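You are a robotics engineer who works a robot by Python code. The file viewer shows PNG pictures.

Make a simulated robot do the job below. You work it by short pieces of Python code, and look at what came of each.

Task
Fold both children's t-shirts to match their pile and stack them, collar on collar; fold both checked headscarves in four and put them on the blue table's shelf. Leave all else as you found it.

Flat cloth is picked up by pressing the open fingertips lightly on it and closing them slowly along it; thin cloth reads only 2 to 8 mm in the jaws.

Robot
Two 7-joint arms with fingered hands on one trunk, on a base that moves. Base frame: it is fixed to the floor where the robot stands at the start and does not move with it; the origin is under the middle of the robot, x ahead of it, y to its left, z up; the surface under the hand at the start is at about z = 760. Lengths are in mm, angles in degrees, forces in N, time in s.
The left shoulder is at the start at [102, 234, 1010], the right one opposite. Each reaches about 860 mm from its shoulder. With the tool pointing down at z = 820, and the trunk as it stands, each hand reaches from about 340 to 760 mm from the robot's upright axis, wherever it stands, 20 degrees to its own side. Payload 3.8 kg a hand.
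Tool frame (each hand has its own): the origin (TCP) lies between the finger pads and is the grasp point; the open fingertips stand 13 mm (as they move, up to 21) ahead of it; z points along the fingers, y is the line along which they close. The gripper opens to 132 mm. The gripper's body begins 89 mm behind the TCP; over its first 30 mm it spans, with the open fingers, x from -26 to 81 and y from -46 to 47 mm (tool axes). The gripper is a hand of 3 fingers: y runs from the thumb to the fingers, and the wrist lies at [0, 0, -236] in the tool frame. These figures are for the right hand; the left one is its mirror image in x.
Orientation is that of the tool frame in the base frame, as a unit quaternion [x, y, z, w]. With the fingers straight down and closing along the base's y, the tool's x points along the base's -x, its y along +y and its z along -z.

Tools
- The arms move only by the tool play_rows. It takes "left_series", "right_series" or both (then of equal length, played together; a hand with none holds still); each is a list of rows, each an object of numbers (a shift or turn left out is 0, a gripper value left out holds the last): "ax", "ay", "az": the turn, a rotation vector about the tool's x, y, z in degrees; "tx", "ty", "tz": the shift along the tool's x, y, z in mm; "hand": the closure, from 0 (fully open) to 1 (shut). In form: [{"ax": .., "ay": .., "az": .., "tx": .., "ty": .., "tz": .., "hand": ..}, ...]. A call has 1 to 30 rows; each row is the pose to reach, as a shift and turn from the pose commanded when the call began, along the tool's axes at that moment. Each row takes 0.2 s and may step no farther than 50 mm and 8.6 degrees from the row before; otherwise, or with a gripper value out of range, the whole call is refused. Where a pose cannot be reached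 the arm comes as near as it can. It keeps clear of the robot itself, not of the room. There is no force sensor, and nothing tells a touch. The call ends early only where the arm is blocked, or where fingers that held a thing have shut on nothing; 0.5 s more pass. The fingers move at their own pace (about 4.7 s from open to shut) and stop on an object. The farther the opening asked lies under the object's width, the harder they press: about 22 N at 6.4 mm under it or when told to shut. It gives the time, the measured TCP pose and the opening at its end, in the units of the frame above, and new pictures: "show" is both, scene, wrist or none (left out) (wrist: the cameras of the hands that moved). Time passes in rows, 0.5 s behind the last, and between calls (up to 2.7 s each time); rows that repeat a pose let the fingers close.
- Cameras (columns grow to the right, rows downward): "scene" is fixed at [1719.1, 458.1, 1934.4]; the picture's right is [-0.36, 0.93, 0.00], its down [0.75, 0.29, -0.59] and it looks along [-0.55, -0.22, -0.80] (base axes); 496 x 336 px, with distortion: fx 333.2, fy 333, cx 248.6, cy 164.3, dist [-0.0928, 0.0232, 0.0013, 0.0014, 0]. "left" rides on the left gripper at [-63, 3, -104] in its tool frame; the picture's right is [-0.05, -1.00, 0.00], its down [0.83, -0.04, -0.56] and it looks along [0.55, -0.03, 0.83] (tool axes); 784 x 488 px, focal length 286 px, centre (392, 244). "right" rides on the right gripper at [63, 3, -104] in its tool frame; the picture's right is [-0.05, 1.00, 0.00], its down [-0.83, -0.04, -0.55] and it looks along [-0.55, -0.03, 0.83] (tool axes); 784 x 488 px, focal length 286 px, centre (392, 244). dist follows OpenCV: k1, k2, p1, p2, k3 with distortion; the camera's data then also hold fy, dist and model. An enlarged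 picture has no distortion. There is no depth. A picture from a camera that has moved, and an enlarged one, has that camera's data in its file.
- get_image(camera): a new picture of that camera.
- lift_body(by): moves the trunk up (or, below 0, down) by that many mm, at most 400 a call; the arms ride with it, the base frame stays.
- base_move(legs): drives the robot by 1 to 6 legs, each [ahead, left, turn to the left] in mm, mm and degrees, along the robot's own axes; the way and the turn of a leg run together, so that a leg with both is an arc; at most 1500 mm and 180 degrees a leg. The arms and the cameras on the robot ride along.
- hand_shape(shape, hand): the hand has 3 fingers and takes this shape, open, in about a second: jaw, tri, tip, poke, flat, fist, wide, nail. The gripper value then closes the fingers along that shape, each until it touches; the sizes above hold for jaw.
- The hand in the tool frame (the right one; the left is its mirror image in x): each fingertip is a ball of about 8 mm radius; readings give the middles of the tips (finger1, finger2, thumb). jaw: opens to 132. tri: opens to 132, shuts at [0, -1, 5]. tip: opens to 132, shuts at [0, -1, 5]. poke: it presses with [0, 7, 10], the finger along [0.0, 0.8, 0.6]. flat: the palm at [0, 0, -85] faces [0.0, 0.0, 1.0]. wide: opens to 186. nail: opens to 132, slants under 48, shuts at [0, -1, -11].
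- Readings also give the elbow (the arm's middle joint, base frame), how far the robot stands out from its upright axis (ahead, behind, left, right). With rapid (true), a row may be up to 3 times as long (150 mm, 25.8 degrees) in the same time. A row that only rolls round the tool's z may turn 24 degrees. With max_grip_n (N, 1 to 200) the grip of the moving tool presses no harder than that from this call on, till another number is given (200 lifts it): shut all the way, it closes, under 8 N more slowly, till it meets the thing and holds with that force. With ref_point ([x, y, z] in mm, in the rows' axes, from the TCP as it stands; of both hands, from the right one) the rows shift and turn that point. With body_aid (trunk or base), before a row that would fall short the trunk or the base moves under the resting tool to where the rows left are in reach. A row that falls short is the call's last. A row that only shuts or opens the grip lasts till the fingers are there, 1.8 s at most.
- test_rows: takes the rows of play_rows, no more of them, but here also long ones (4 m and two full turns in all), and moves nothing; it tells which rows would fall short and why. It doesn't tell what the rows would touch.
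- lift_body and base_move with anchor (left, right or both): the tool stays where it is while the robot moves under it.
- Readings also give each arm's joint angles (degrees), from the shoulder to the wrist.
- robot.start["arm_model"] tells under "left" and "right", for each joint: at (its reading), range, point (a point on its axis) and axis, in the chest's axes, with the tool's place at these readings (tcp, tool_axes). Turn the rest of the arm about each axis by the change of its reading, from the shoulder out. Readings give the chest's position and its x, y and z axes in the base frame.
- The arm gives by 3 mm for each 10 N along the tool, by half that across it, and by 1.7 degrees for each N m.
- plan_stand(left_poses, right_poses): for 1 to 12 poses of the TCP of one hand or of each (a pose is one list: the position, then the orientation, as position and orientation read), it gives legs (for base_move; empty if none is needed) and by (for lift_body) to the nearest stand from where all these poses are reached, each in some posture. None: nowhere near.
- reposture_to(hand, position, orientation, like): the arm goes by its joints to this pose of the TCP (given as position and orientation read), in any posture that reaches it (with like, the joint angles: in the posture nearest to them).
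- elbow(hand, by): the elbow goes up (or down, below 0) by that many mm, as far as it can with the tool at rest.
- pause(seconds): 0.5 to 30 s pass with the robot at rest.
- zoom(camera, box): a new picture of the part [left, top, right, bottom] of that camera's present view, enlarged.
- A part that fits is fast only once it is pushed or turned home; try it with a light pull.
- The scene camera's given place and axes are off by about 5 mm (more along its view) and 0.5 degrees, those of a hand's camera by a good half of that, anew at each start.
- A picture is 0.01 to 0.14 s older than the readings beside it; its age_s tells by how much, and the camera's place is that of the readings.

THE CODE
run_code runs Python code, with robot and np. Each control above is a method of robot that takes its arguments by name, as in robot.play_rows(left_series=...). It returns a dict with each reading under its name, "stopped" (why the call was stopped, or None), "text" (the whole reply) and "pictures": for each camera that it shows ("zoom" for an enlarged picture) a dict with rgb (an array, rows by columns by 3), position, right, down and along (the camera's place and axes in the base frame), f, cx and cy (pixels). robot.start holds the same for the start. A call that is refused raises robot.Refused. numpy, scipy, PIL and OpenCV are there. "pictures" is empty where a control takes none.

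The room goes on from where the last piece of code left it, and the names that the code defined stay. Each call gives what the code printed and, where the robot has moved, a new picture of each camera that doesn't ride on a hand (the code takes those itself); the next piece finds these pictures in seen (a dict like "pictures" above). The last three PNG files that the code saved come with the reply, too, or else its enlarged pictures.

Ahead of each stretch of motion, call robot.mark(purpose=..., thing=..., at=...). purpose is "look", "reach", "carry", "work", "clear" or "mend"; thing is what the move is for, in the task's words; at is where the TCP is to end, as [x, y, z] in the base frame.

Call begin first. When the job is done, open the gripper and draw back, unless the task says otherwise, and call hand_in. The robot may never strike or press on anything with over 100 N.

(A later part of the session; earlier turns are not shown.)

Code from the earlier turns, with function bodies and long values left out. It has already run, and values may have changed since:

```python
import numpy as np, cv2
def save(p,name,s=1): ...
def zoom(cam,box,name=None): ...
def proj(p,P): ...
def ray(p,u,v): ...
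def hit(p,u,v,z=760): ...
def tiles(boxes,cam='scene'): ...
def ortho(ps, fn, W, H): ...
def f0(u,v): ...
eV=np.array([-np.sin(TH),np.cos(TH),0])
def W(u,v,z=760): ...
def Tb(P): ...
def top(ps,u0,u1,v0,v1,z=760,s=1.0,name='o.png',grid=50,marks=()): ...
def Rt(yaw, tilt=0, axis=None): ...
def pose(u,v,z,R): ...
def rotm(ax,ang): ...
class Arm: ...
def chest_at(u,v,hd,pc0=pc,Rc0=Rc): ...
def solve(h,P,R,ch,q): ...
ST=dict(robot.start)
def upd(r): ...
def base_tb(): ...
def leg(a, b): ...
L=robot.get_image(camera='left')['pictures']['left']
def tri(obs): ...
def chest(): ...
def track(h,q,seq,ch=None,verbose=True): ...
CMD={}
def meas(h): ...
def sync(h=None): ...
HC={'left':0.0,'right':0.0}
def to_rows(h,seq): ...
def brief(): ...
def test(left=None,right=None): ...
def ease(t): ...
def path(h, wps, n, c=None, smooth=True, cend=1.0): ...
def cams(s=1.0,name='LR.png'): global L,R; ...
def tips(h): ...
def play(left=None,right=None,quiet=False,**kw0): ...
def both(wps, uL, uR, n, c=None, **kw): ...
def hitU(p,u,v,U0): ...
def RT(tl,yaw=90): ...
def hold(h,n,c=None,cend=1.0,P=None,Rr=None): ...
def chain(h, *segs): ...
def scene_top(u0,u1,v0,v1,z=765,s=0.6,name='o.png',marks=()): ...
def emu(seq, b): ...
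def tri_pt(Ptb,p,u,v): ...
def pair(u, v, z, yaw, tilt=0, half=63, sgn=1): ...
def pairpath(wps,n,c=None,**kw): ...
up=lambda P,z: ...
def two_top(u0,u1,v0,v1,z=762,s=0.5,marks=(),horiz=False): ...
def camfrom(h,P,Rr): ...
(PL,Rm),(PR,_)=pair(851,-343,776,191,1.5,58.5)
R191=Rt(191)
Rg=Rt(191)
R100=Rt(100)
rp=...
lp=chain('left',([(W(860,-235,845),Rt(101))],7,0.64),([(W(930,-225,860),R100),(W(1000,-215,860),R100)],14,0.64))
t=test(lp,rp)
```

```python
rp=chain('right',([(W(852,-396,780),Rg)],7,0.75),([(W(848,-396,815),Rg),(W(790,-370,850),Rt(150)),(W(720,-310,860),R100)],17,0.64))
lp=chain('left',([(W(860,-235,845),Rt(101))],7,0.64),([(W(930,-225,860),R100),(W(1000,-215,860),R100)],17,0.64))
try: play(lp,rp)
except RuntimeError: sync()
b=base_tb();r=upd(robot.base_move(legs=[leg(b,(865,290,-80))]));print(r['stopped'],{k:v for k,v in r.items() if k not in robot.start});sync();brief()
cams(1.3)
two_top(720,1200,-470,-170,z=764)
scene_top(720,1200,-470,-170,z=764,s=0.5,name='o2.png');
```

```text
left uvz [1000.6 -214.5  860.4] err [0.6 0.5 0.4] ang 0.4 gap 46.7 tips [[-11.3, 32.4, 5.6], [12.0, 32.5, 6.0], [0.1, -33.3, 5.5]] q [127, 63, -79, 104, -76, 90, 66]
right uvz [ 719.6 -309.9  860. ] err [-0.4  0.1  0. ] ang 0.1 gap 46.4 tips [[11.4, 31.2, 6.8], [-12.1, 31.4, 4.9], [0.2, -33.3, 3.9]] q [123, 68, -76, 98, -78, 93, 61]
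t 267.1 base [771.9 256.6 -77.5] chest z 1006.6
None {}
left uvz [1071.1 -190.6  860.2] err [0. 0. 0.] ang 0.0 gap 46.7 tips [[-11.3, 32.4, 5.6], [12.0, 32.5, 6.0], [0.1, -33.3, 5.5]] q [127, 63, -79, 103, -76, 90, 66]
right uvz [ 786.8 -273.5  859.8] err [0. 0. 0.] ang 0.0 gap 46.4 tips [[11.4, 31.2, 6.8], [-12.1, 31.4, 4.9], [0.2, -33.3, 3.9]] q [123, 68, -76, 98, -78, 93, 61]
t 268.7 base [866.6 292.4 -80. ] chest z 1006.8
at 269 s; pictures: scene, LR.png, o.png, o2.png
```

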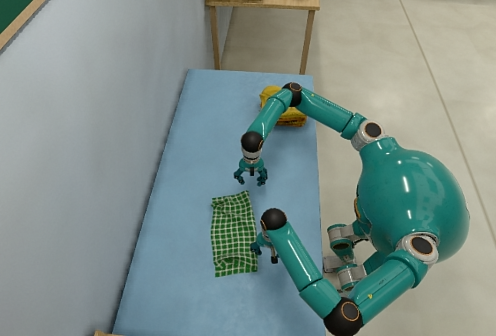

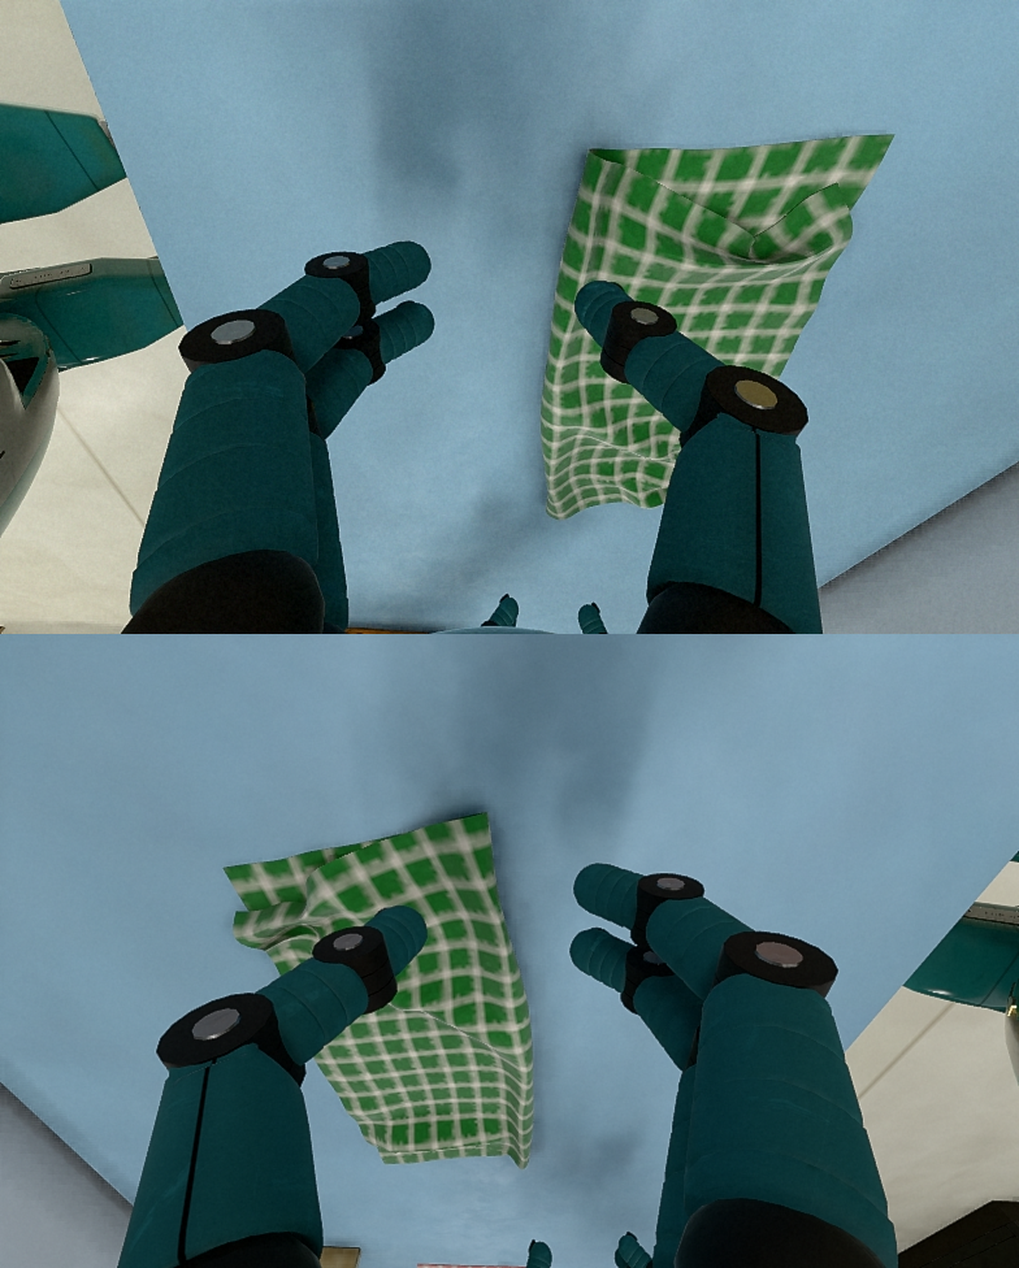

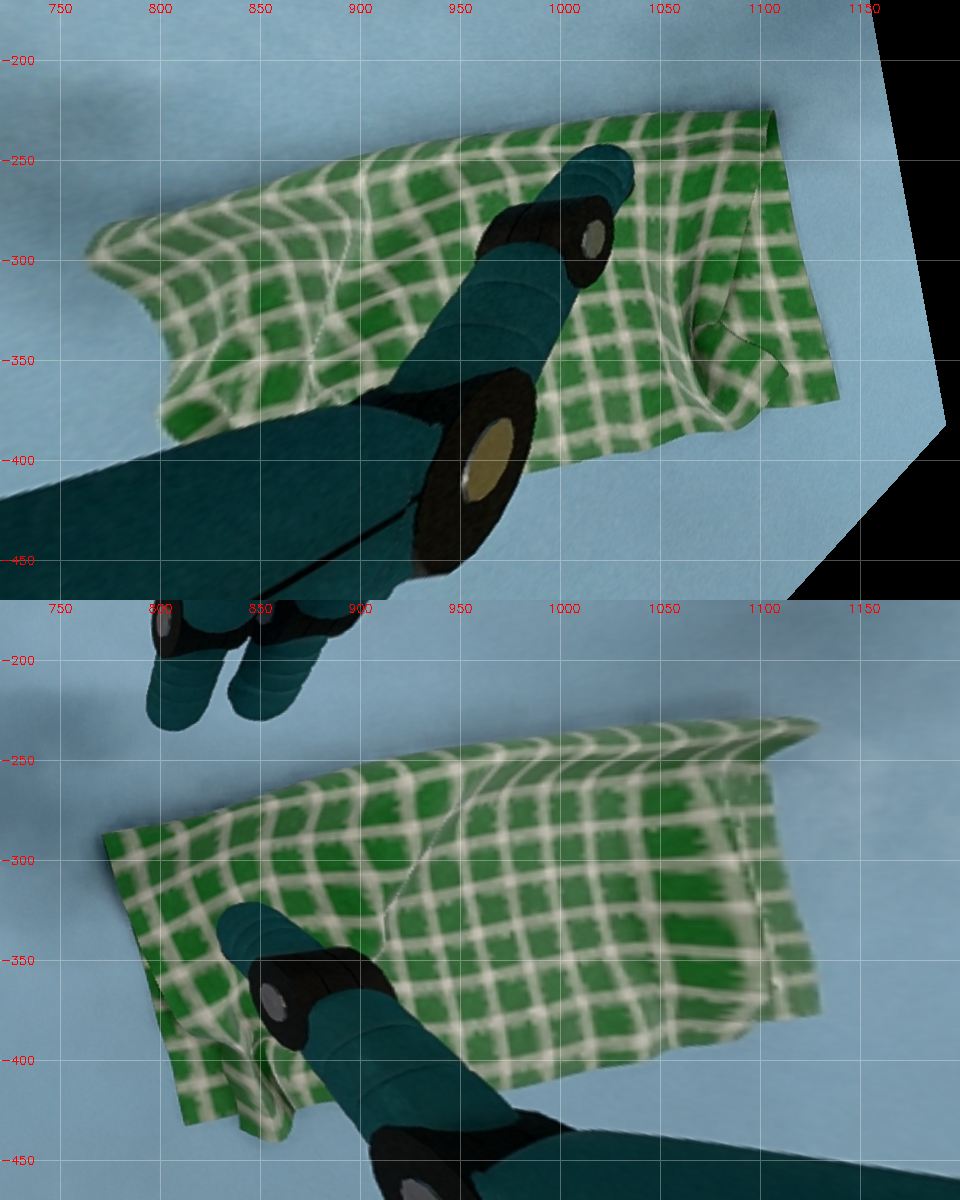

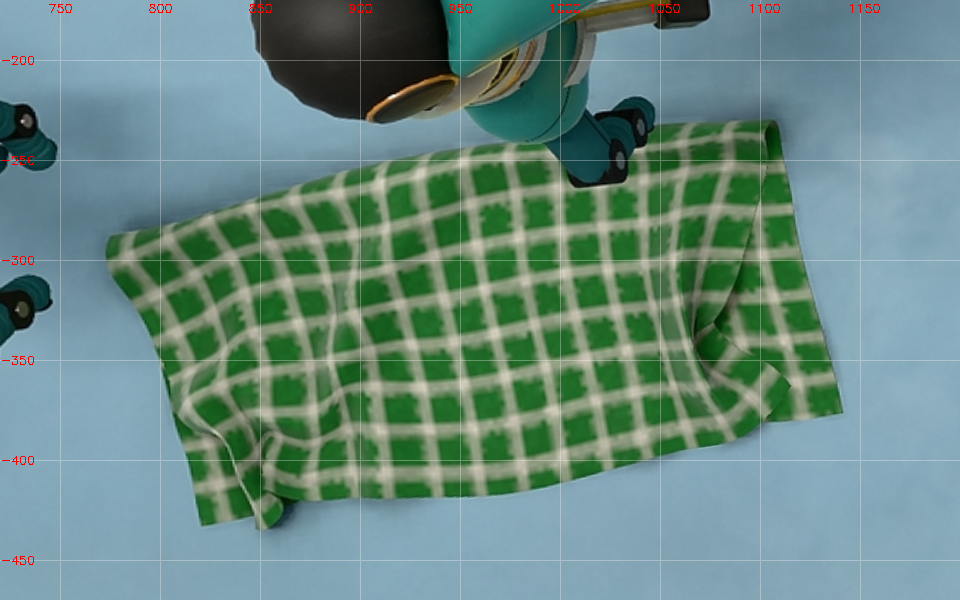

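```python
RL=Rt(97);RR_=Rt(103)
lp=chain('left',([(W(1079,-232,810),RL),(W(1080,-237,790),RL)],6,None),([(W(1080,-237,775.6),RL)],3,None))
rp=chain('right',([(W(802,-283,810),RR_),(W(803,-284,790),RR_)],6,None),([(W(803,-284,774.6),RR_)],3,None))
play(lp,rp);cams(1.0,'a.png')
lp=path('left',[(W(1080,-237,775.6),RL)],13,c=1.0,cend=0.88)
rp=path('right',[(W(803,-284,774.6),RR_)],13,c=1.0,cend=0.88)
try: play(lp,rp)
except RuntimeError: sync()
cams(1.3)
scene_top(720,1200,-470,-170,z=764,s=0.5,name='o2.png');
```

```text
left uvz [1080.3 -236.8  776.1] err [0.3 0.2 0.5] ang 0.3 gap 47.1 tips [[-11.3, 32.4, 5.6], [12.0, 32.5, 6.0], [0.1, -33.3, 5.5]] q [119, 57, -82, 94, -84, 84, 60]
right uvz [ 803.4 -283.5  775.1] err [0.4 0.5 0.5] ang 0.4 gap 46.4 tips [[11.4, 31.2, 6.8], [-12.1, 31.4, 4.9], [0.2, -33.3, 3.9]] q [116, 63, -79, 96, -86, 85, 56]
t 271.0 base [866.9 292.5 -80. ] chest z 1006.8
left uvz [1080.2 -237.   775.7] err [0.2 0.  0.1] ang 0.3 gap 6.1 tips [[-11.6, 8.3, 3.8], [11.8, 9.1, 3.3], [0.5, -7.4, 2.5]] q [119, 57, -82, 93, -84, 84, 60]
right uvz [ 803.4 -283.5  774.9] err [0.4 0.5 0.3] ang 0.3 gap 4.6 tips [[11.8, 7.2, 2.4], [-11.8, 6.0, 3.2], [0.3, -5.0, 1.9]] q [116, 63, -79, 96, -86, 85, 56]
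t 275.9 base [866.9 292.5 -80. ] chest z 1006.7
at 276 s; pictures: scene, a.png, LR.png, o2.png
```

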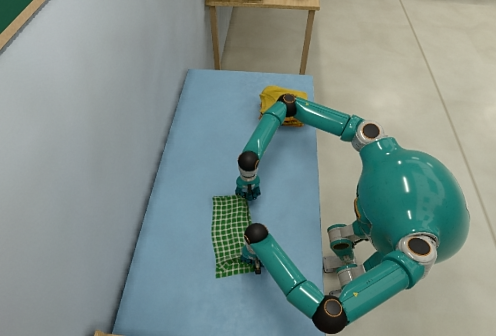

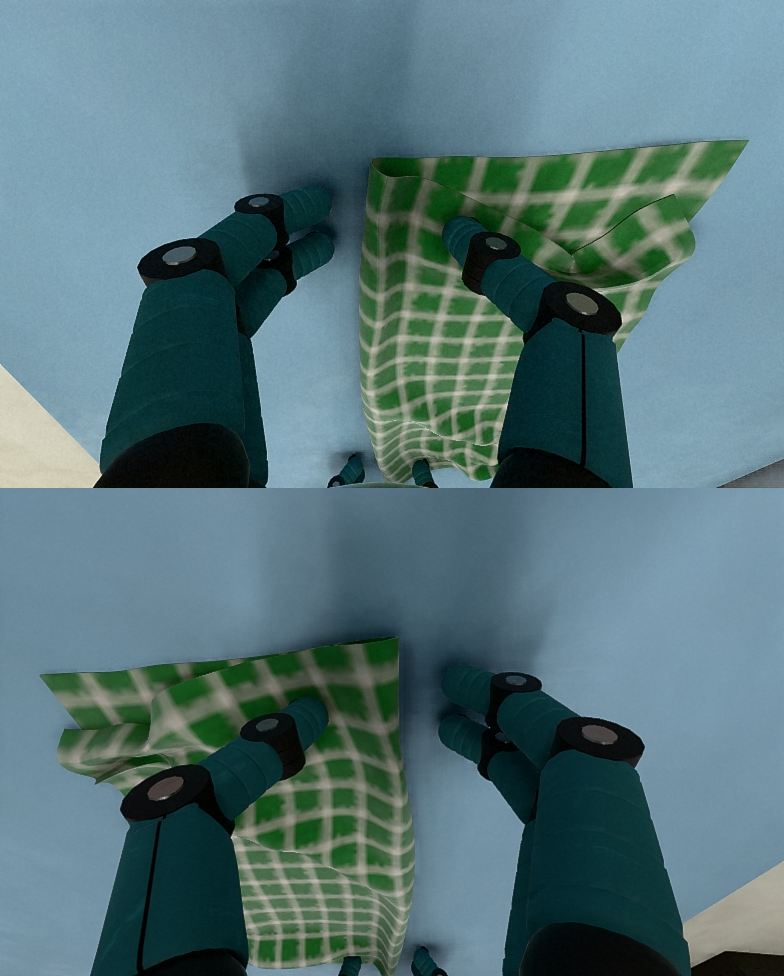

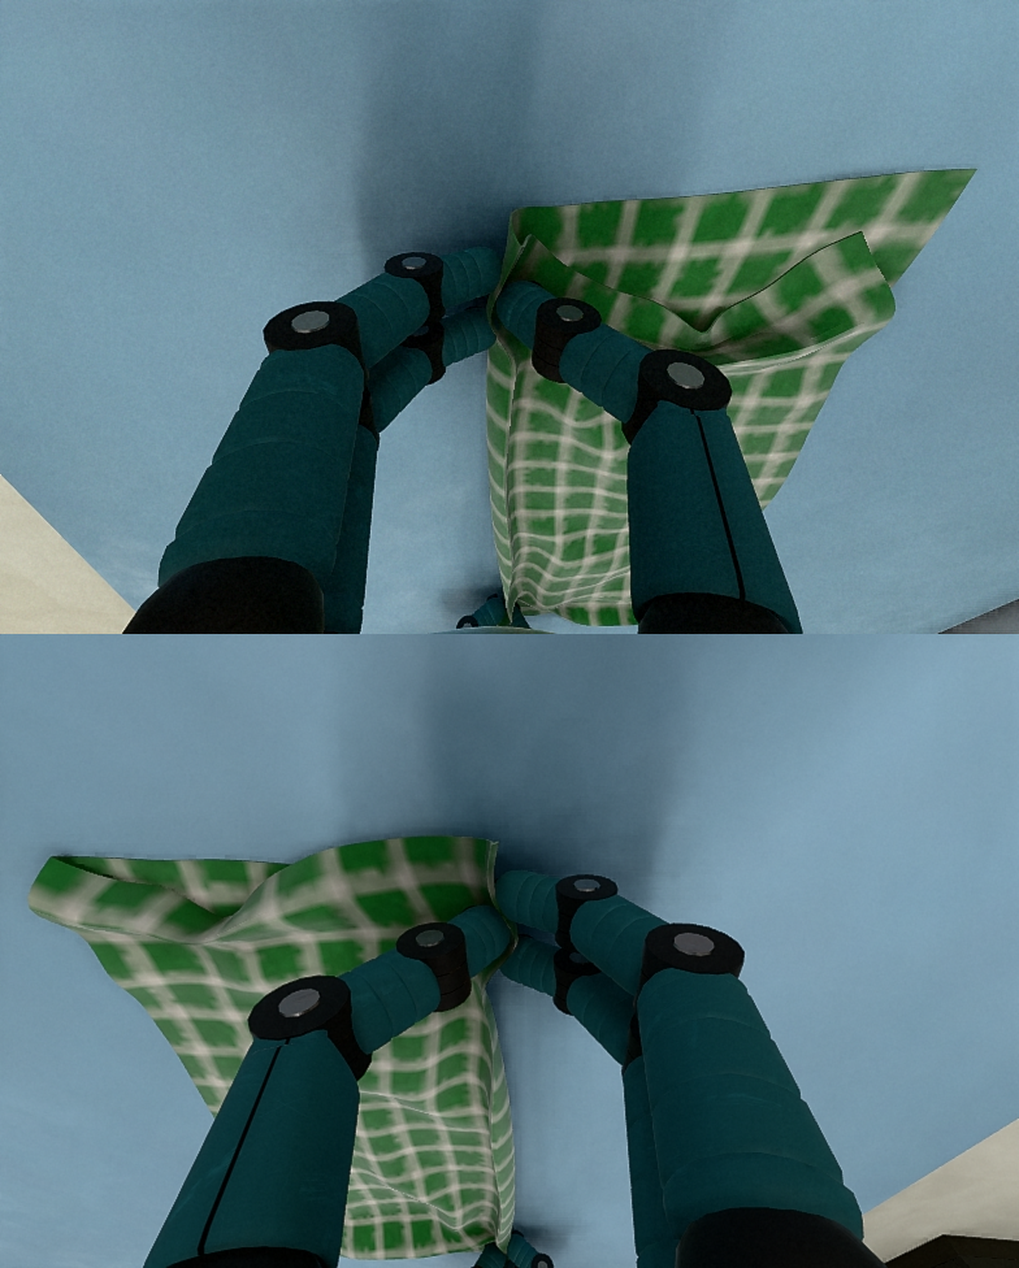

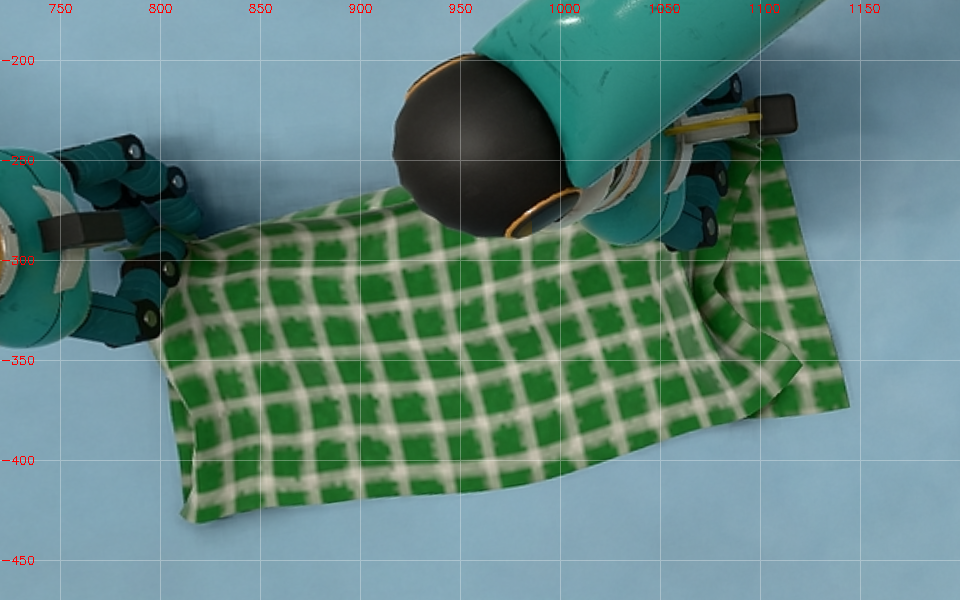

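```python
robot.mark(purpose='carry',thing="green checked headscarf to the table's edge",at=W(1000,22,790).tolist())
lp=path('left',[(W(1084,-258,840),RL),(W(1087,-272,945),Rt(100))],10)
rp=path('right',[(W(807,-305,840),RR_),(W(809,-319,945),Rt(100))],10)
try: play(lp,rp)
except RuntimeError: sync()
cams(1.3)
save(zoom('scene',[170,130,330,290]),'z1.png',2)
hw=140.5
wp=[(1165,945,-15),(1110,880,-25),(1040,810,-30),(1005,790,-30)]
for b in[(790,370,-55),(850,380,-65),(900,380,-75)]:
    ps=[pair(u,-118,z,180,t,hw) for u,z,t in wp]
    l=emu([p_[0]+(None,) for p_ in ps],b);r_=emu([p_[1]+(None,) for p_ in ps],b)
    t=robot.test_rows(left_series=to_rows('left',l),right_series=to_rows('right',r_));print(b,t['text'].split('left fingertips')[0])
```

```text
left uvz [1087.6 -272.3  945.1] err [ 0.6 -0.3  0.1] ang 0.3 gap 5.7 tips [[-11.6, 8.3, 3.8], [11.8, 9.1, 3.3], [0.5, -7.4, 2.5]] q [135, 53, -78, 74, -74, 101, 52]
right uvz [ 809.4 -319.3  945.2] err [ 0.4 -0.3  0.2] ang 0.3 gap 4.6 tips [[11.8, 7.2, 2.4], [-11.8, 6.0, 3.2], [-0.1, -5.4, 1.3]] q [132, 59, -74, 78, -76, 103, 50]
t 278.9 base [866.9 292.5 -80. ] chest z 1006.0
(790, 370, -55) right hand would fall short: row 1 (row 1: the arm is stretched; short by 3.0 mm and 1.0 degrees; another posture of the arm reaches the last pose; with body_aid the robot looks for a place from which the rows are in reach)

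(850, 380, -65) right hand would fall short: row 1 (row 1: the arm is stretched; short by 15.0 mm and 4.0 degrees; another posture of the arm reaches the last pose; with body_aid the robot looks for a place from which the rows are in reach)

(900, 380, -75) right hand would fall short: row 1 (row 1: the arm is stretched; short by 31.0 mm and 8.0 degrees; another posture of the arm reaches the last pose; with body_aid the robot looks for a place from which the rows are in reach)
at 280 s; pictures: scene, LR.png, z1.png
```

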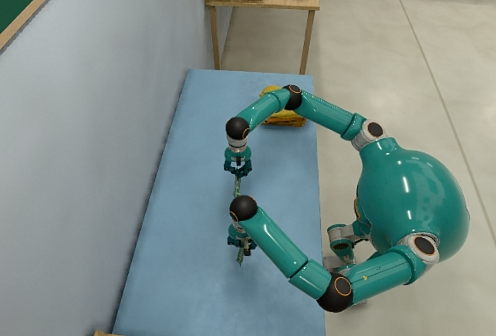

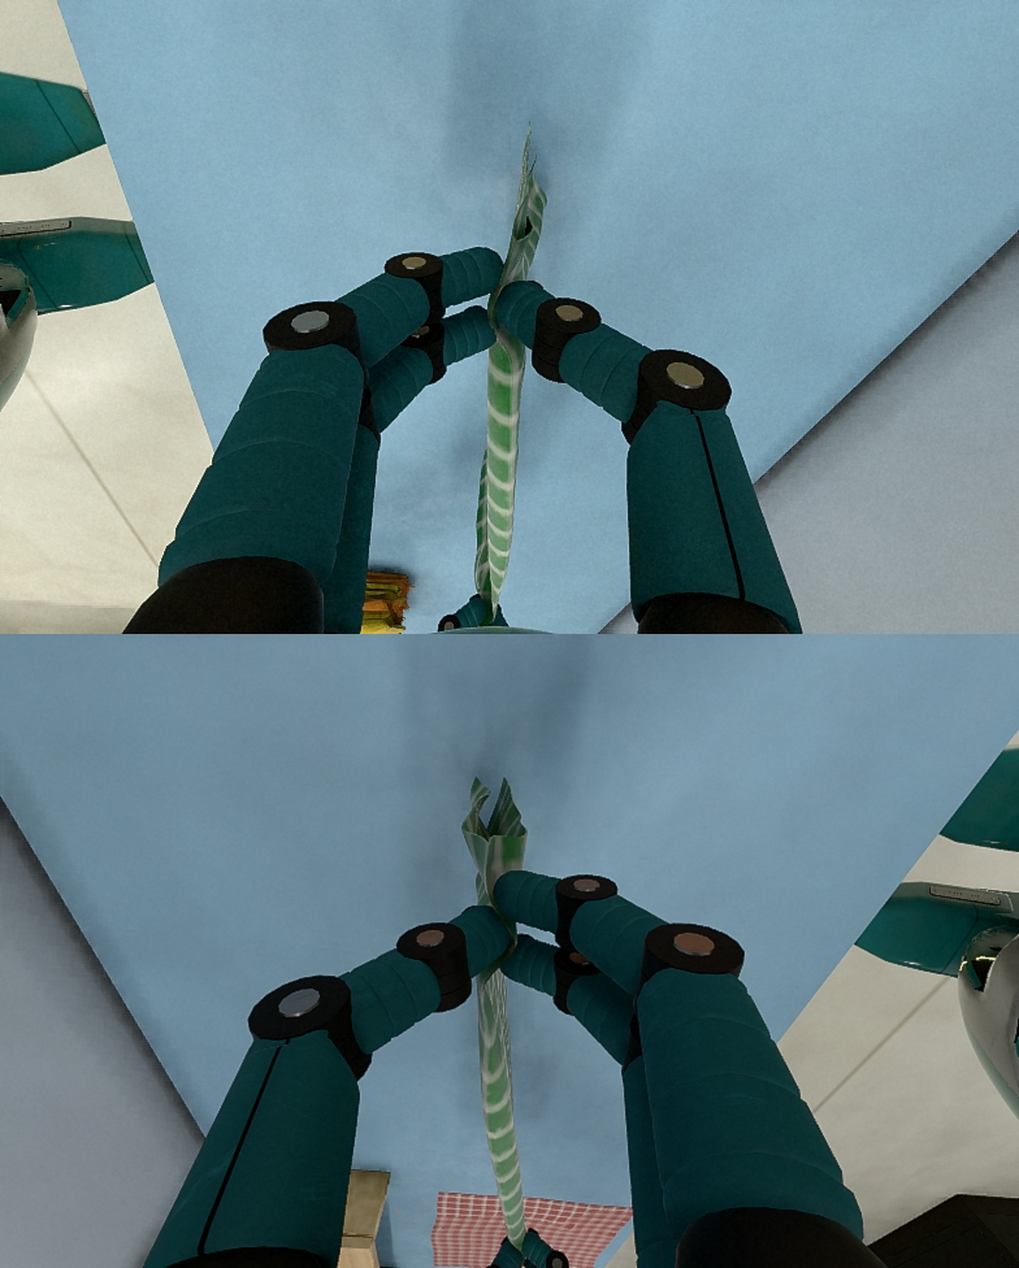

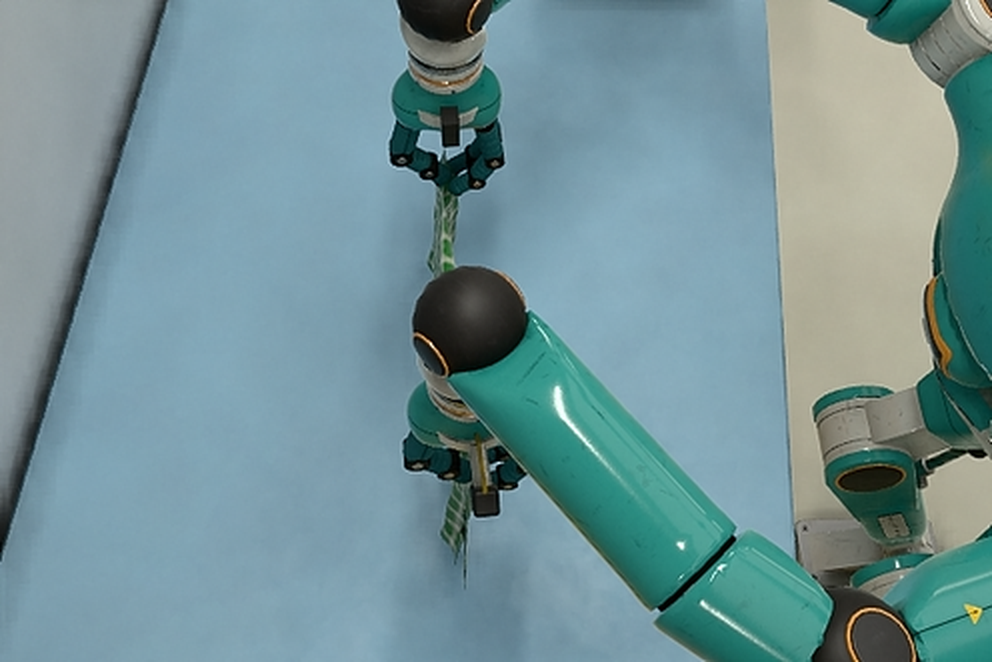

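```python
b=base_tb();r=upd(robot.base_move(legs=[leg(b,(800,358,-55))]));print(r['stopped'],{k:v for k,v in r.items() if k not in robot.start});sync();brief()
c0=Tb((CMD['left'][0]+CMD['right'][0])/2);hw=np.linalg.norm(CMD['left'][0]-CMD['right'][0])/2;print(c0,hw)
hw=min(hw,140.5)
yaw0=base_tb()[2]+180
wps=[(c0[0]+(1155-c0[0])*f,c0[1]+(-118-c0[1])*f,945-12*f,yaw0+(180-yaw0)*f,-15*f,hw) for f in(0.2,0.4,0.6,0.8,1.0)]
lp,rp=pairpath(wps,13)
t=test(lp,rp)
if 'every row' in t['text']:
    play(lp,rp,quiet=True)
    robot.mark(purpose='work',thing="lay the green headscarf with one end over the table's edge",at=W(1000,22,790).tolist())
    lp,rp=pairpath([(u,-118,z,180,tl,hw) for u,z,tl in[(1142,908,-17),(1105,882,-22),(1060,840,-28),(1022,805,-32),(998,790,-32)]],16)
    t=test(lp,rp)
    if 'every row' in t['text']:
        play(lp,rp);cams(1.3)
        scene_top(900,1250,-360,100,z=762,s=0.6,name='o2.png');
```

```text
None {}
left uvz [1238.1  -61.4  944.8] err [0. 0. 0.] ang 0.0 gap 5.7 tips [[-11.6, 8.3, 3.8], [12.7, 7.9, 3.8], [0.6, -6.2, 1.9]] q [135, 53, -78, 74, -74, 101, 52]
right uvz [1006.5 -221.5  945.2] err [0. 0. 0.] ang 0.0 gap 4.2 tips [[11.8, 7.2, 2.4], [-11.8, 6.0, 3.2], [-0.1, -5.4, 1.3]] q [132, 59, -74, 78, -76, 103, 50]
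t 282.2 base [801.5 353.6 -55.1] chest z 1006.1
[1122.29756049 -141.41869828  945.        ] 140.7673701537398
every row is in reach
left fingertips at the last pose, as now bent (base frame): [[1307.0, 609.0, 927.0], [1314.0, 586.0, 927.0], [1323.0, 601.0, 933.0]]
right fingertips at the last pose, as now bent (base frame): [[1396.0, 318.0, 928.0], [1390.0, 341.0, 929.0], [1403.0, 332.0, 933.0]]
every row is in reach
left fingertips at the last pose, as now bent (base frame): [[1160.0, 565.0, 783.0], [1166.0, 541.0, 782.0], [1173.0, 556.0, 791.0]]
right fingertips at the last pose, as now bent (base frame): [[1248.0, 274.0, 783.0], [1241.0, 296.0, 783.0], [1253.0, 287.0, 791.0]]
left uvz [998.4  21.8 790.2] err [ 0.4 -0.7  0.2] ang 0.4 gap 4.9 tips [[-11.7, 6.9, 3.7], [12.7, 7.9, 3.8], [0.6, -6.2, 1.9]] q [143, 17, -97, 106, -82, 95, 169]
right uvz [ 998.6 -257.3  790. ] err [0.6 1.2 0. ] ang 0.2 gap 3.0 tips [[12.0, 6.2, 3.8], [-12.3, 7.4, 3.6], [0.1, -4.9, 1.4]] q [97, 78, -63, 99, -84, 56, -12]
t 290.3 base [801.4 353.7 -55.1] chest z 1006.3
at 290 s; pictures: scene, LR.png, o2.png
```

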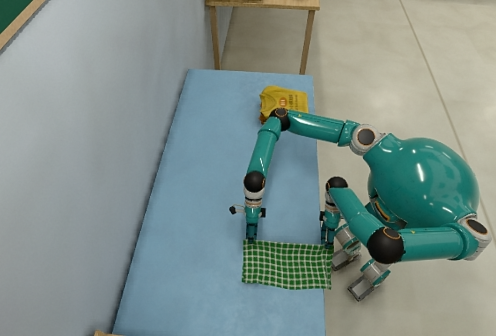

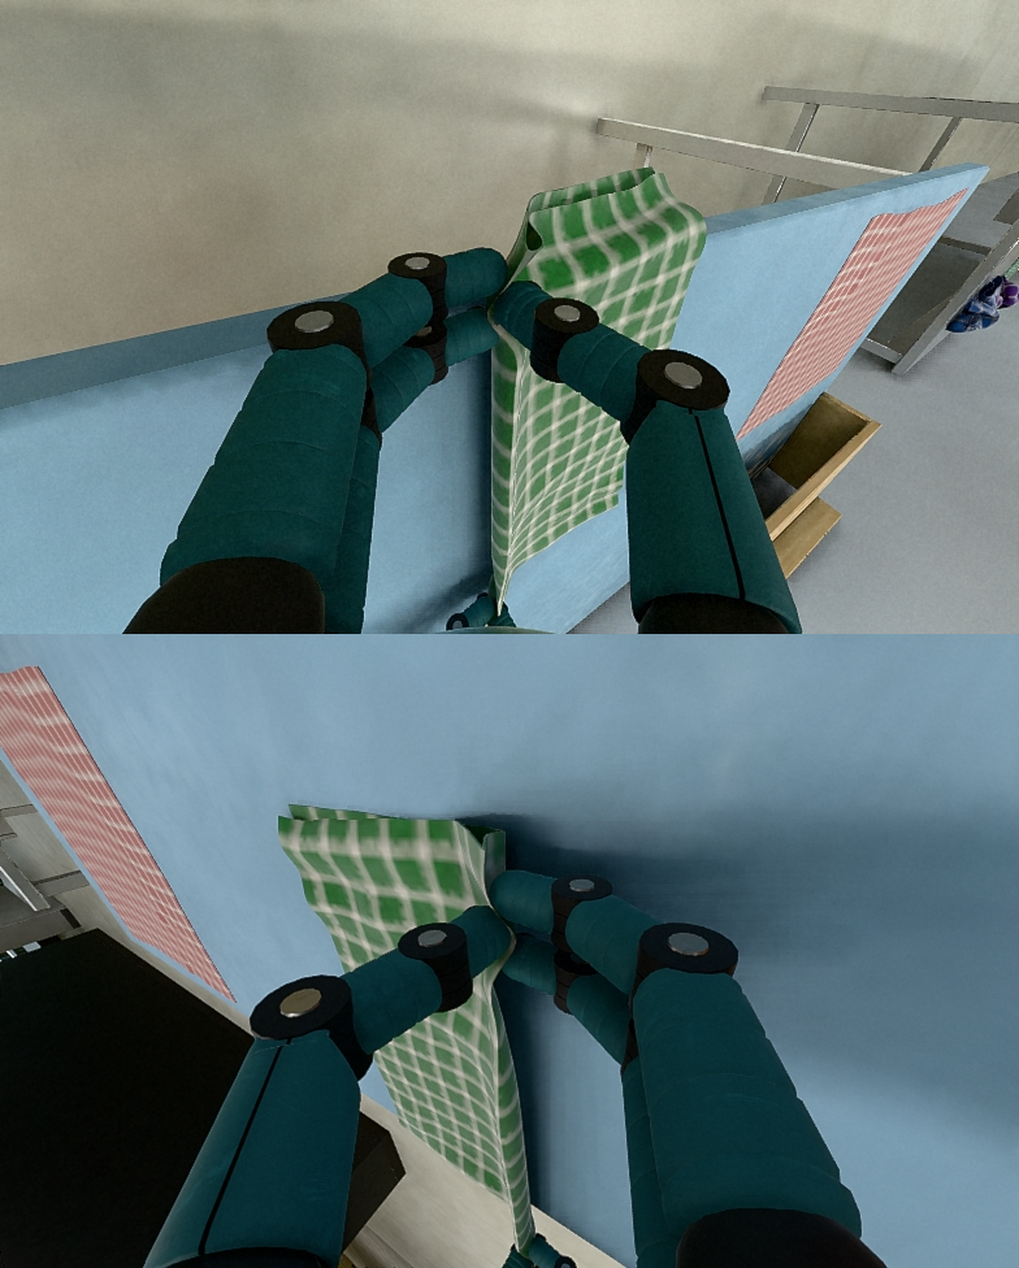

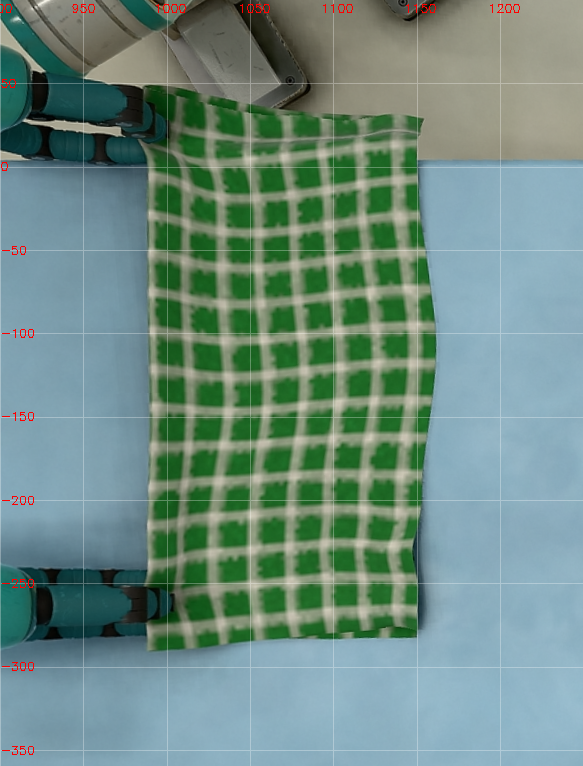

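```python
zl=zoom('left',[380,100,580,260]);save(zl,'z1.png',1.3)
zs=zoom('scene',[305,235,350,300]);save(zs,'z2.png',1.3)
for V in (15,25,35,45):
    out=[]
    for px in[(650,167),(664,175)]:
        d=ray(L,px[0]/1.3,px[1]/1.3);t=(V-Tb(L['position'])[1])/(d@eV);out.append(Tb(L['position']+t*d).round())
    print(V,out)
print(tri_pt((1153,29,762),L,664/1.3,175/1.3))
```

```text
15 [array([1251.,   15.,  636.]), array([1237.,   15.,  664.])]
25 [array([1206.,   25.,  671.]), array([1194.,   25.,  694.])]
35 [array([1161.,   35.,  706.]), array([1151.,   35.,  725.])]
45 [array([1116.,   45.,  740.]), array([1108.,   45.,  756.])]
(array([1144.,   36.,  730.]), array([1144.,   37.,  730.]))
at 290 s; pictures: z1.png, z2.png
```

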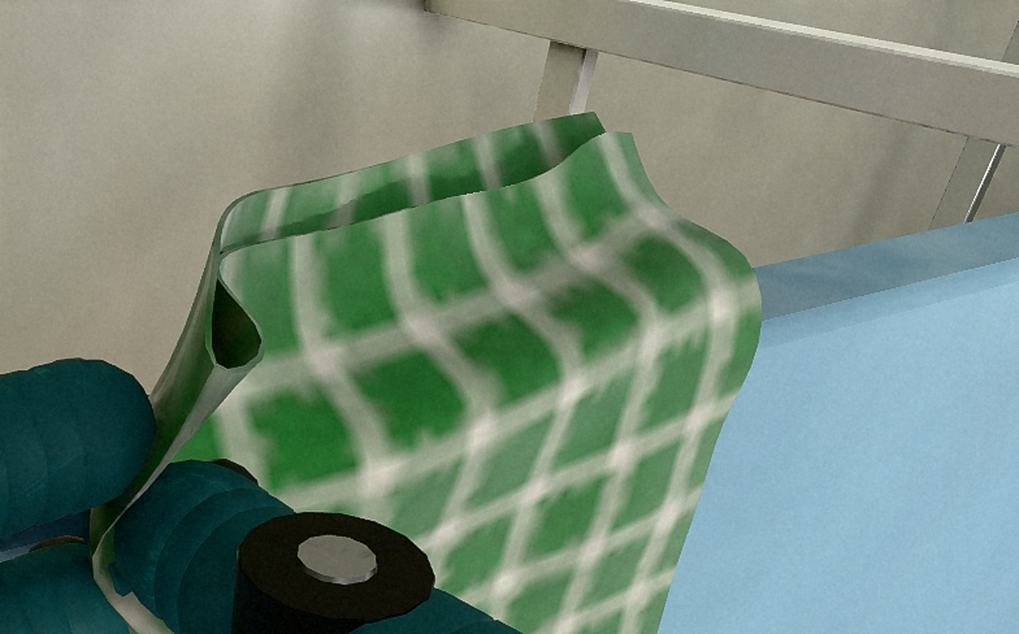

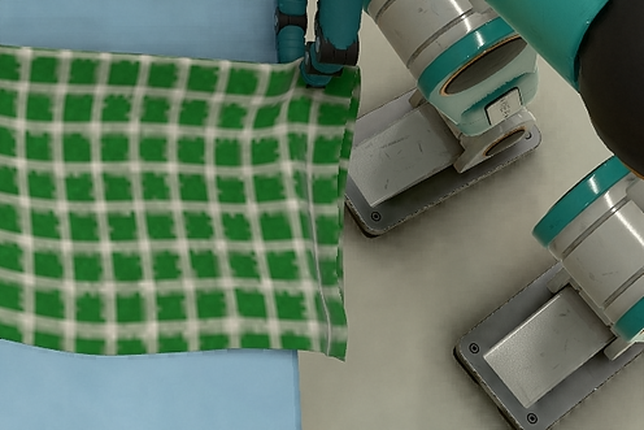

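```python
robot.mark(purpose='clear',thing="green checked headscarf",at=W(1050,30,880).tolist())
def rel(wps,n,c): return pairpath(wps,n,c)
l1,r1=pairpath([(992,-118,793,180,-30,hw)],6,c=0.76)
sv=dict(CMD),dict(HC)
CMD['left']=l1[-1][:2];CMD['right']=r1[-1][:2];HC['left']=HC['right']=0.76
l2,r2=pairpath([(972,-118,815,180,-24,hw),(1000,-112,875,168,-10,hw-8),(1060,-95,900,145,0,hw-25)],14,c=0.42)
CMD.update(sv[0]);HC.update(sv[1])
t=test(l1+l2,r1+r2)
if 'every row' in t['text']:
    try: play(l1+l2,r1+r2)
    except RuntimeError: sync()
    cams(1.3)
    scene_top(900,1250,-360,100,z=762,s=0.6,name='o2.png');
    for b in[(1068,600,-90),(1068,660,-90),(1068,720,-90)]:
      for tl in(-75,-88):
        ps=[pair(1068,v,z,90,t_,58) for v,z,t_ in[(90,900,-10),(90,850,-40),(90,790,-65),(90,750,tl),(22,750,tl)]]
        l=emu([p_[0]+(None,) for p_ in ps],b);r_=emu([p_[1]+(None,) for p_ in ps],b)
        t=robot.test_rows(left_series=to_rows('left',l),right_series=to_rows('right',r_));print(b,tl,t['text'].split('left fingertips')[0])
```

```text
every row is in reach
left fingertips at the last pose, as now bent (base frame): [[1293.0, 583.0, 896.0], [1285.0, 560.0, 896.0], [1302.0, 567.0, 898.0]]
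right fingertips at the last pose, as now bent (base frame): [[1214.0, 341.0, 896.0], [1221.0, 364.0, 896.0], [1229.0, 349.0, 899.0]]
left uvz [1126.5   -0.   899.5] err [ 0.3  0.4 -0.5] ang 0.3 gap 76.0 tips [[-12.5, 46.0, 4.9], [12.2, 45.2, 4.9], [0.2, -47.3, 4.0]] q [133, 56, -76, 104, -72, 94, 98]
right uvz [ 995.1 -189.3  899.7] err [ 1.3  0.3 -0.3] ang 0.0 gap 76.4 tips [[12.1, 46.6, 5.8], [-12.0, 45.7, 6.1], [-0.5, -47.5, 3.7]] q [125, 62, -70, 90, -79, 100, 38]
t 295.5 base [801.4 353.7 -55.1] chest z 1006.6
(1068, 600, -90) -75 every row is in reach

(1068, 600, -90) -88 left hand would fall short: row 4 (row 4: joint 6, 7 at its end (1 is at the shoulder); short by 4.0 mm and 2.0 degrees; another posture of the arm reaches the last pose; with body_aid the robot looks for a place from which the rows are in reach)
right hand would fall short: row 4 (row 4: joint 6, 7 at its end (1 is at the shoulder); short by 4.0 mm and 2.0 degrees; another posture of the arm reaches the last pose; with body_aid the robot looks for a place from which the rows are in reach)

(1068, 660, -90) -75 every row is in reach

(1068, 660, -90) -88 every row is in reach

(1068, 720, -90) -75 every row is in reach

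(1068, 720, -90) -88 left hand would fall short: row 5 (row 5: joint 3, 5 at its end (1 is at the shoulder); short by 23.0 mm and 1.0 degrees; another posture of the arm reaches the last pose; with body_aid the robot looks for a place from which the rows are in reach)
right hand would fall short: row 5 (row 5: joint 3, 5 at its end (1 is at the shoulder); short by 23.0 mm and 1.0 degrees; another posture of the arm reaches the last pose; with body_aid the robot looks for a place from which the rows are in reach)
at 296 s; pictures: scene, LR.png, o2.png
```

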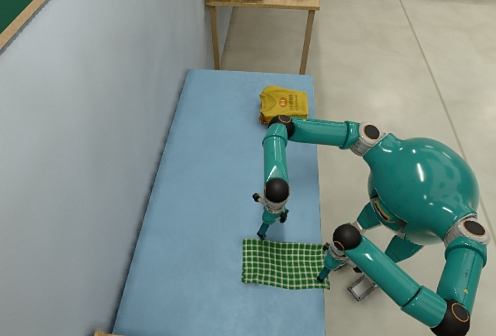

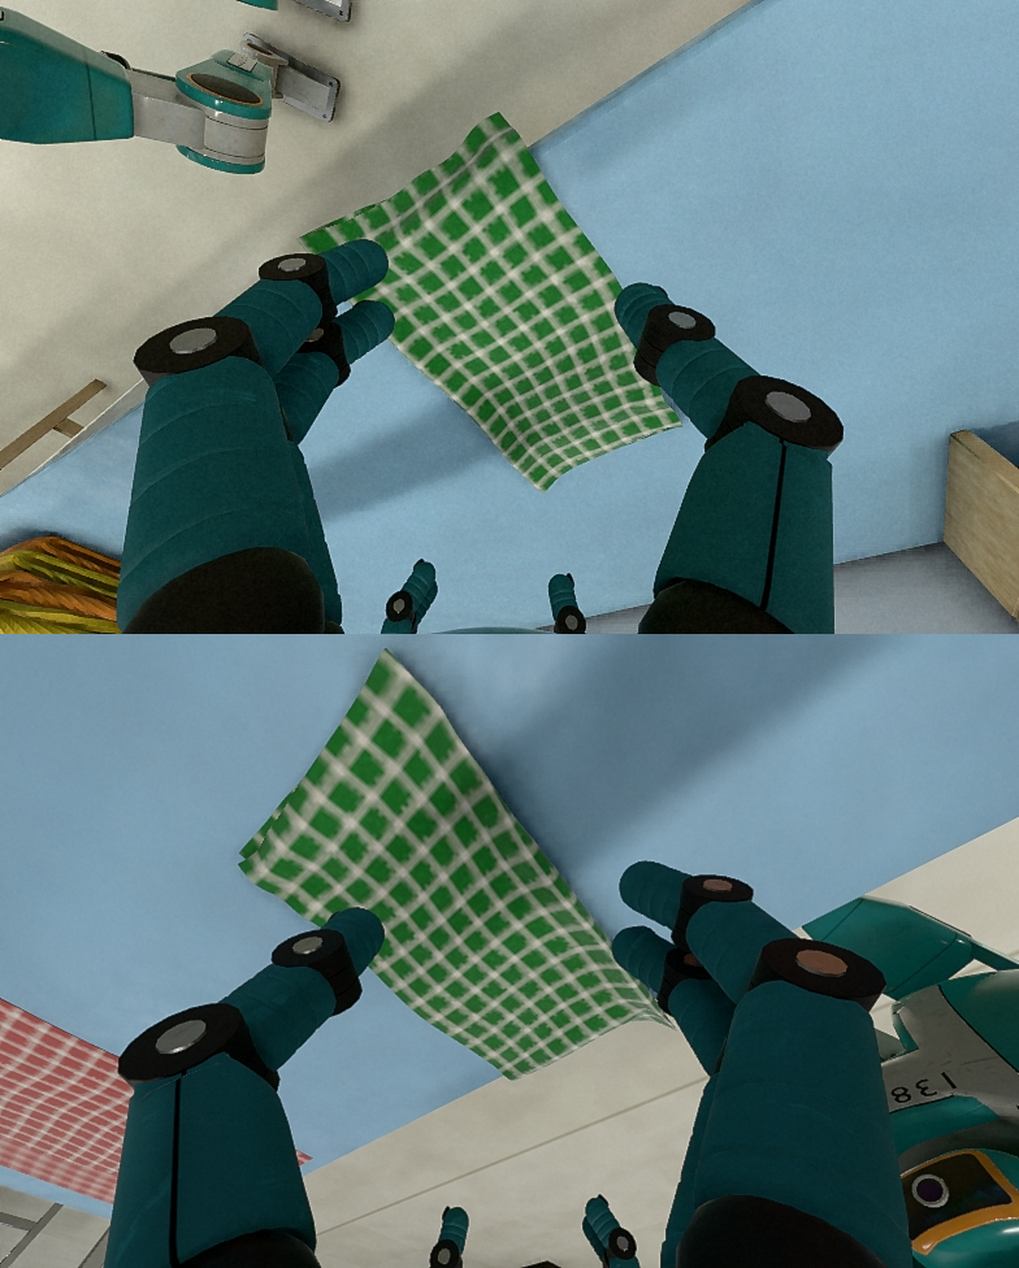

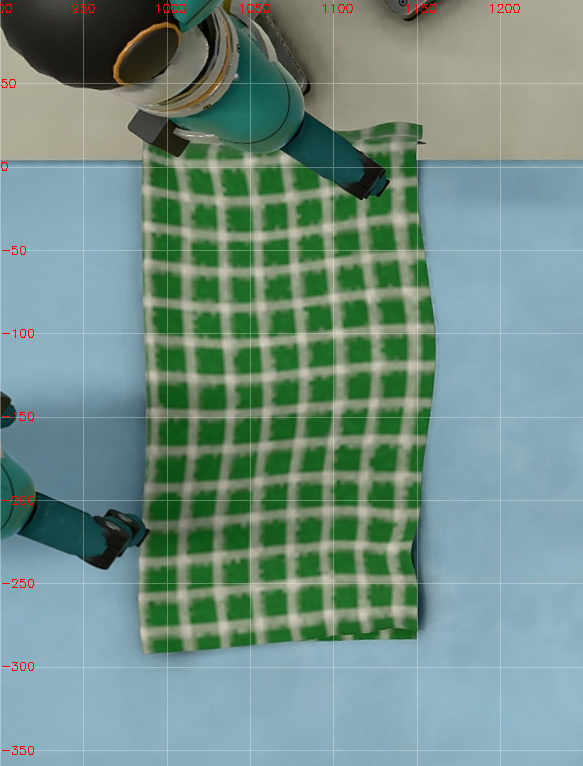

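```python
brief()
print(base_tb())
cams(1.3)
```

```text
left uvz [1126.5   -0.   899.5] err [ 0.3  0.4 -0.5] ang 0.3 gap 76.0 tips [[-12.5, 46.0, 4.9], [12.2, 45.2, 4.9], [0.2, -47.3, 4.0]] q [133, 56, -76, 104, -72, 94, 98]
right uvz [ 995.1 -189.3  899.7] err [ 1.3  0.3 -0.3] ang 0.0 gap 76.4 tips [[12.1, 46.6, 5.8], [-12.0, 45.7, 6.1], [-0.5, -47.5, 3.7]] q [125, 62, -70, 90, -79, 100, 38]
t 295.5 base [801.4 353.7 -55.1] chest z 1006.6
[801.35087116 353.74341165 -55.1       ]
at 296 s; pictures: LR.png
```

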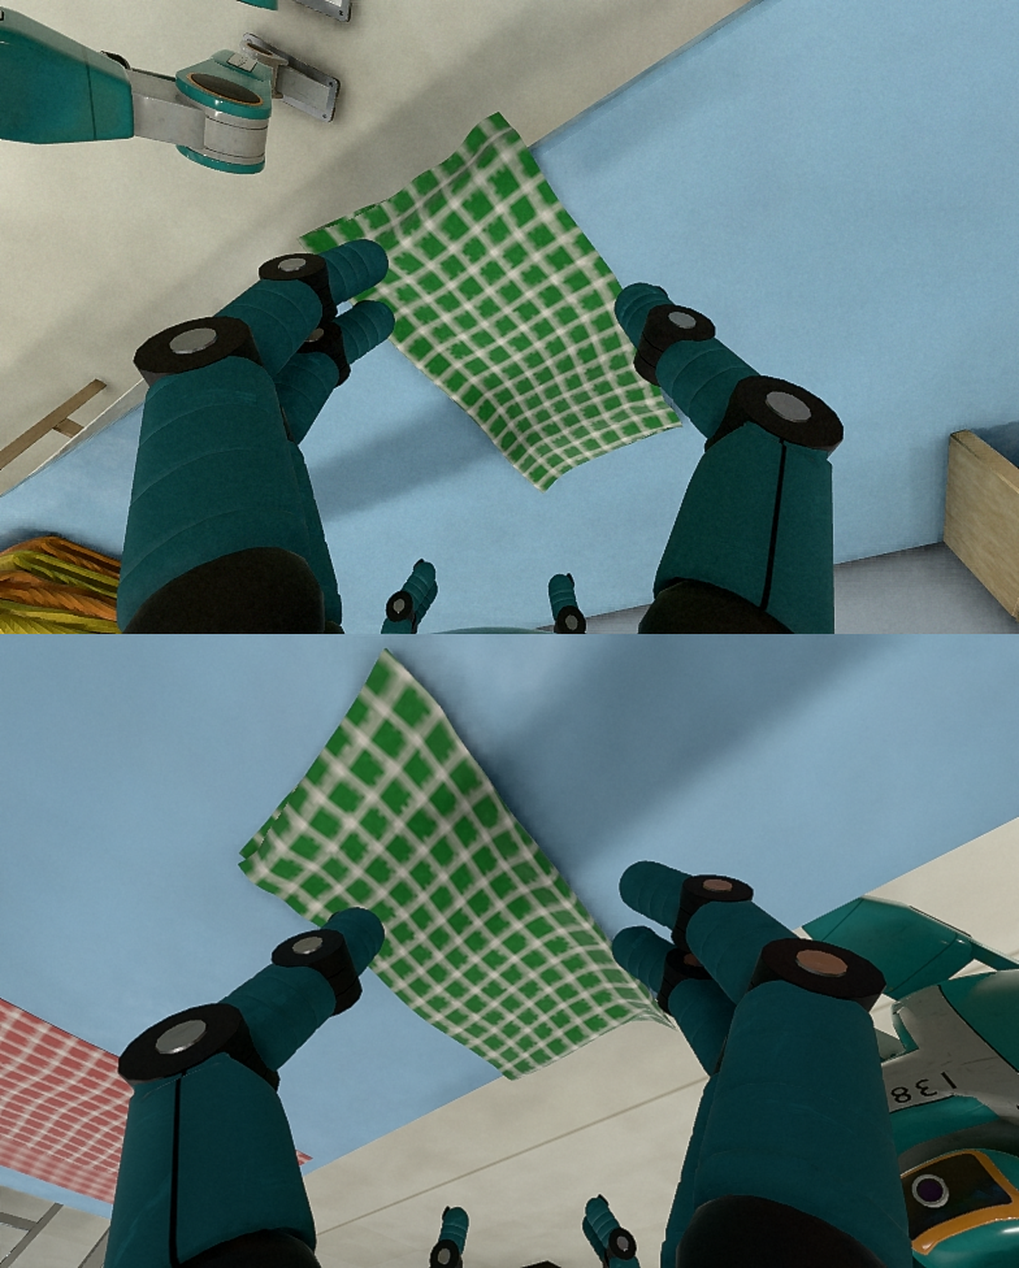

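```python
p=robot.get_image(camera='scene')['pictures']['scene'];save(p,'sc.png',2)
two_top(900,1250,-330,100,z=762,s=0.6,horiz=True)
print(robot.start.get('text')[:1500])
print({k:v for k,v in ST.items() if k not in('text','pictures','arm_model')})
```

```text
time: 0.0
left_position: [350.5, 128.4, 902.7]
left_orientation: [0.0, 1.0, 0.003, 0.002]
left_finger_gap: 131.9
left_shape: jaw
left_fingertips: [[-11.8, 73.9, 5.2], [11.5, 74.1, 5.1], [0.0, -75.2, 4.4]]
left_joint angles: [118.0, 66.3, -51.5, 133.7, -67.1, 102.7, 8.3]
left_elbow: [364.0, 415.8, 1064.1]
right_position: [339.7, -145.5, 938.0]
right_orientation: [0.0, 1.0, -0.002, -0.004]
right_finger_gap: 131.9
right_shape: jaw
right_fingertips: [[11.9, 73.6, 5.0], [-11.8, 73.8, 4.7], [-0.2, -75.1, 4.2]]
right_joint angles: [11.8, 147.1, 48.9, 125.7, -40.3, 72.1, 155.2]
right_elbow: [202.7, -399.9, 1247.0]
trunk travel left (down, up): [-305.0, 177.0]
robot x, y, heading: [-1.2, 5.7, 0.3]
stands out: [440.0, 290.0, 490.0, 480.0]
chest position: [54.2, -0.1, 1006.3]
chest axes: [[0.846, 0.0, -0.5331], [0.0, 1.0, 0.0], [0.5331, 0.0, 0.846]]
{'stopped': None, 'time': 295.5, 'left_position': [1296.0, 569.7, 899.5], 'left_orientation': [-0.588, 0.809, 0.001, 0.0], 'left_finger_gap': 76.0, 'left_shape': 'jaw', 'left_fingertips': [[-12.5, 46.0, 4.9], [12.2, 45.2, 4.9], [0.2, -47.3, 4.0]], 'left_joint angles': [132.7, 55.7, -76.4, 103.5, -72.3, 93.6, 98.4], 'left_elbow': [1403.0, 846.9, 1109.1], 'right_position': [1224.5, 350.6, 899.7], 'right_orientation': [-0.586, 0.811, 0.0, 0.0], 'right_finger_gap': 76.4, 'right_shape': 'jaw', 'right_fingertips': [[12.1, 46.6, 5.8], [-12.0, 45.7, 6.1], [-0.5, -47.5, 3.7]], 'right_joint angles': [124.7, 61.8, -70.4, 90.5, -78.7, 99.9, 38.2], 'right_elbow': [940.0, 278.1, 1080.0], 'trunk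 travel left (down, up)': [-305.0, 177.0], 'robot x, y, heading': [882.9, 815.1, -38.4], 'stands out': [630.0, 290.0, 400.0, 450.0], 'chest position': [924.8, 782.8, 1006.6], 'chest axes': [[0.6638, -0.5247, -0.533], [0.6201, 0.7845, 0.0], [0.4182, -0.3305, 0.8461]], 'cut short': 'leg 2', "left joints allow a turn about the tool's z of": [270.0, -80.0], "right joints allow a turn about the tool's z of": [130.0, -210.0], 'stopped in row 2 (left hand)': 'the held thing left the tool; the commanded pose is now the measured one'}
at 296 s; pictures: sc.png, o.png
```

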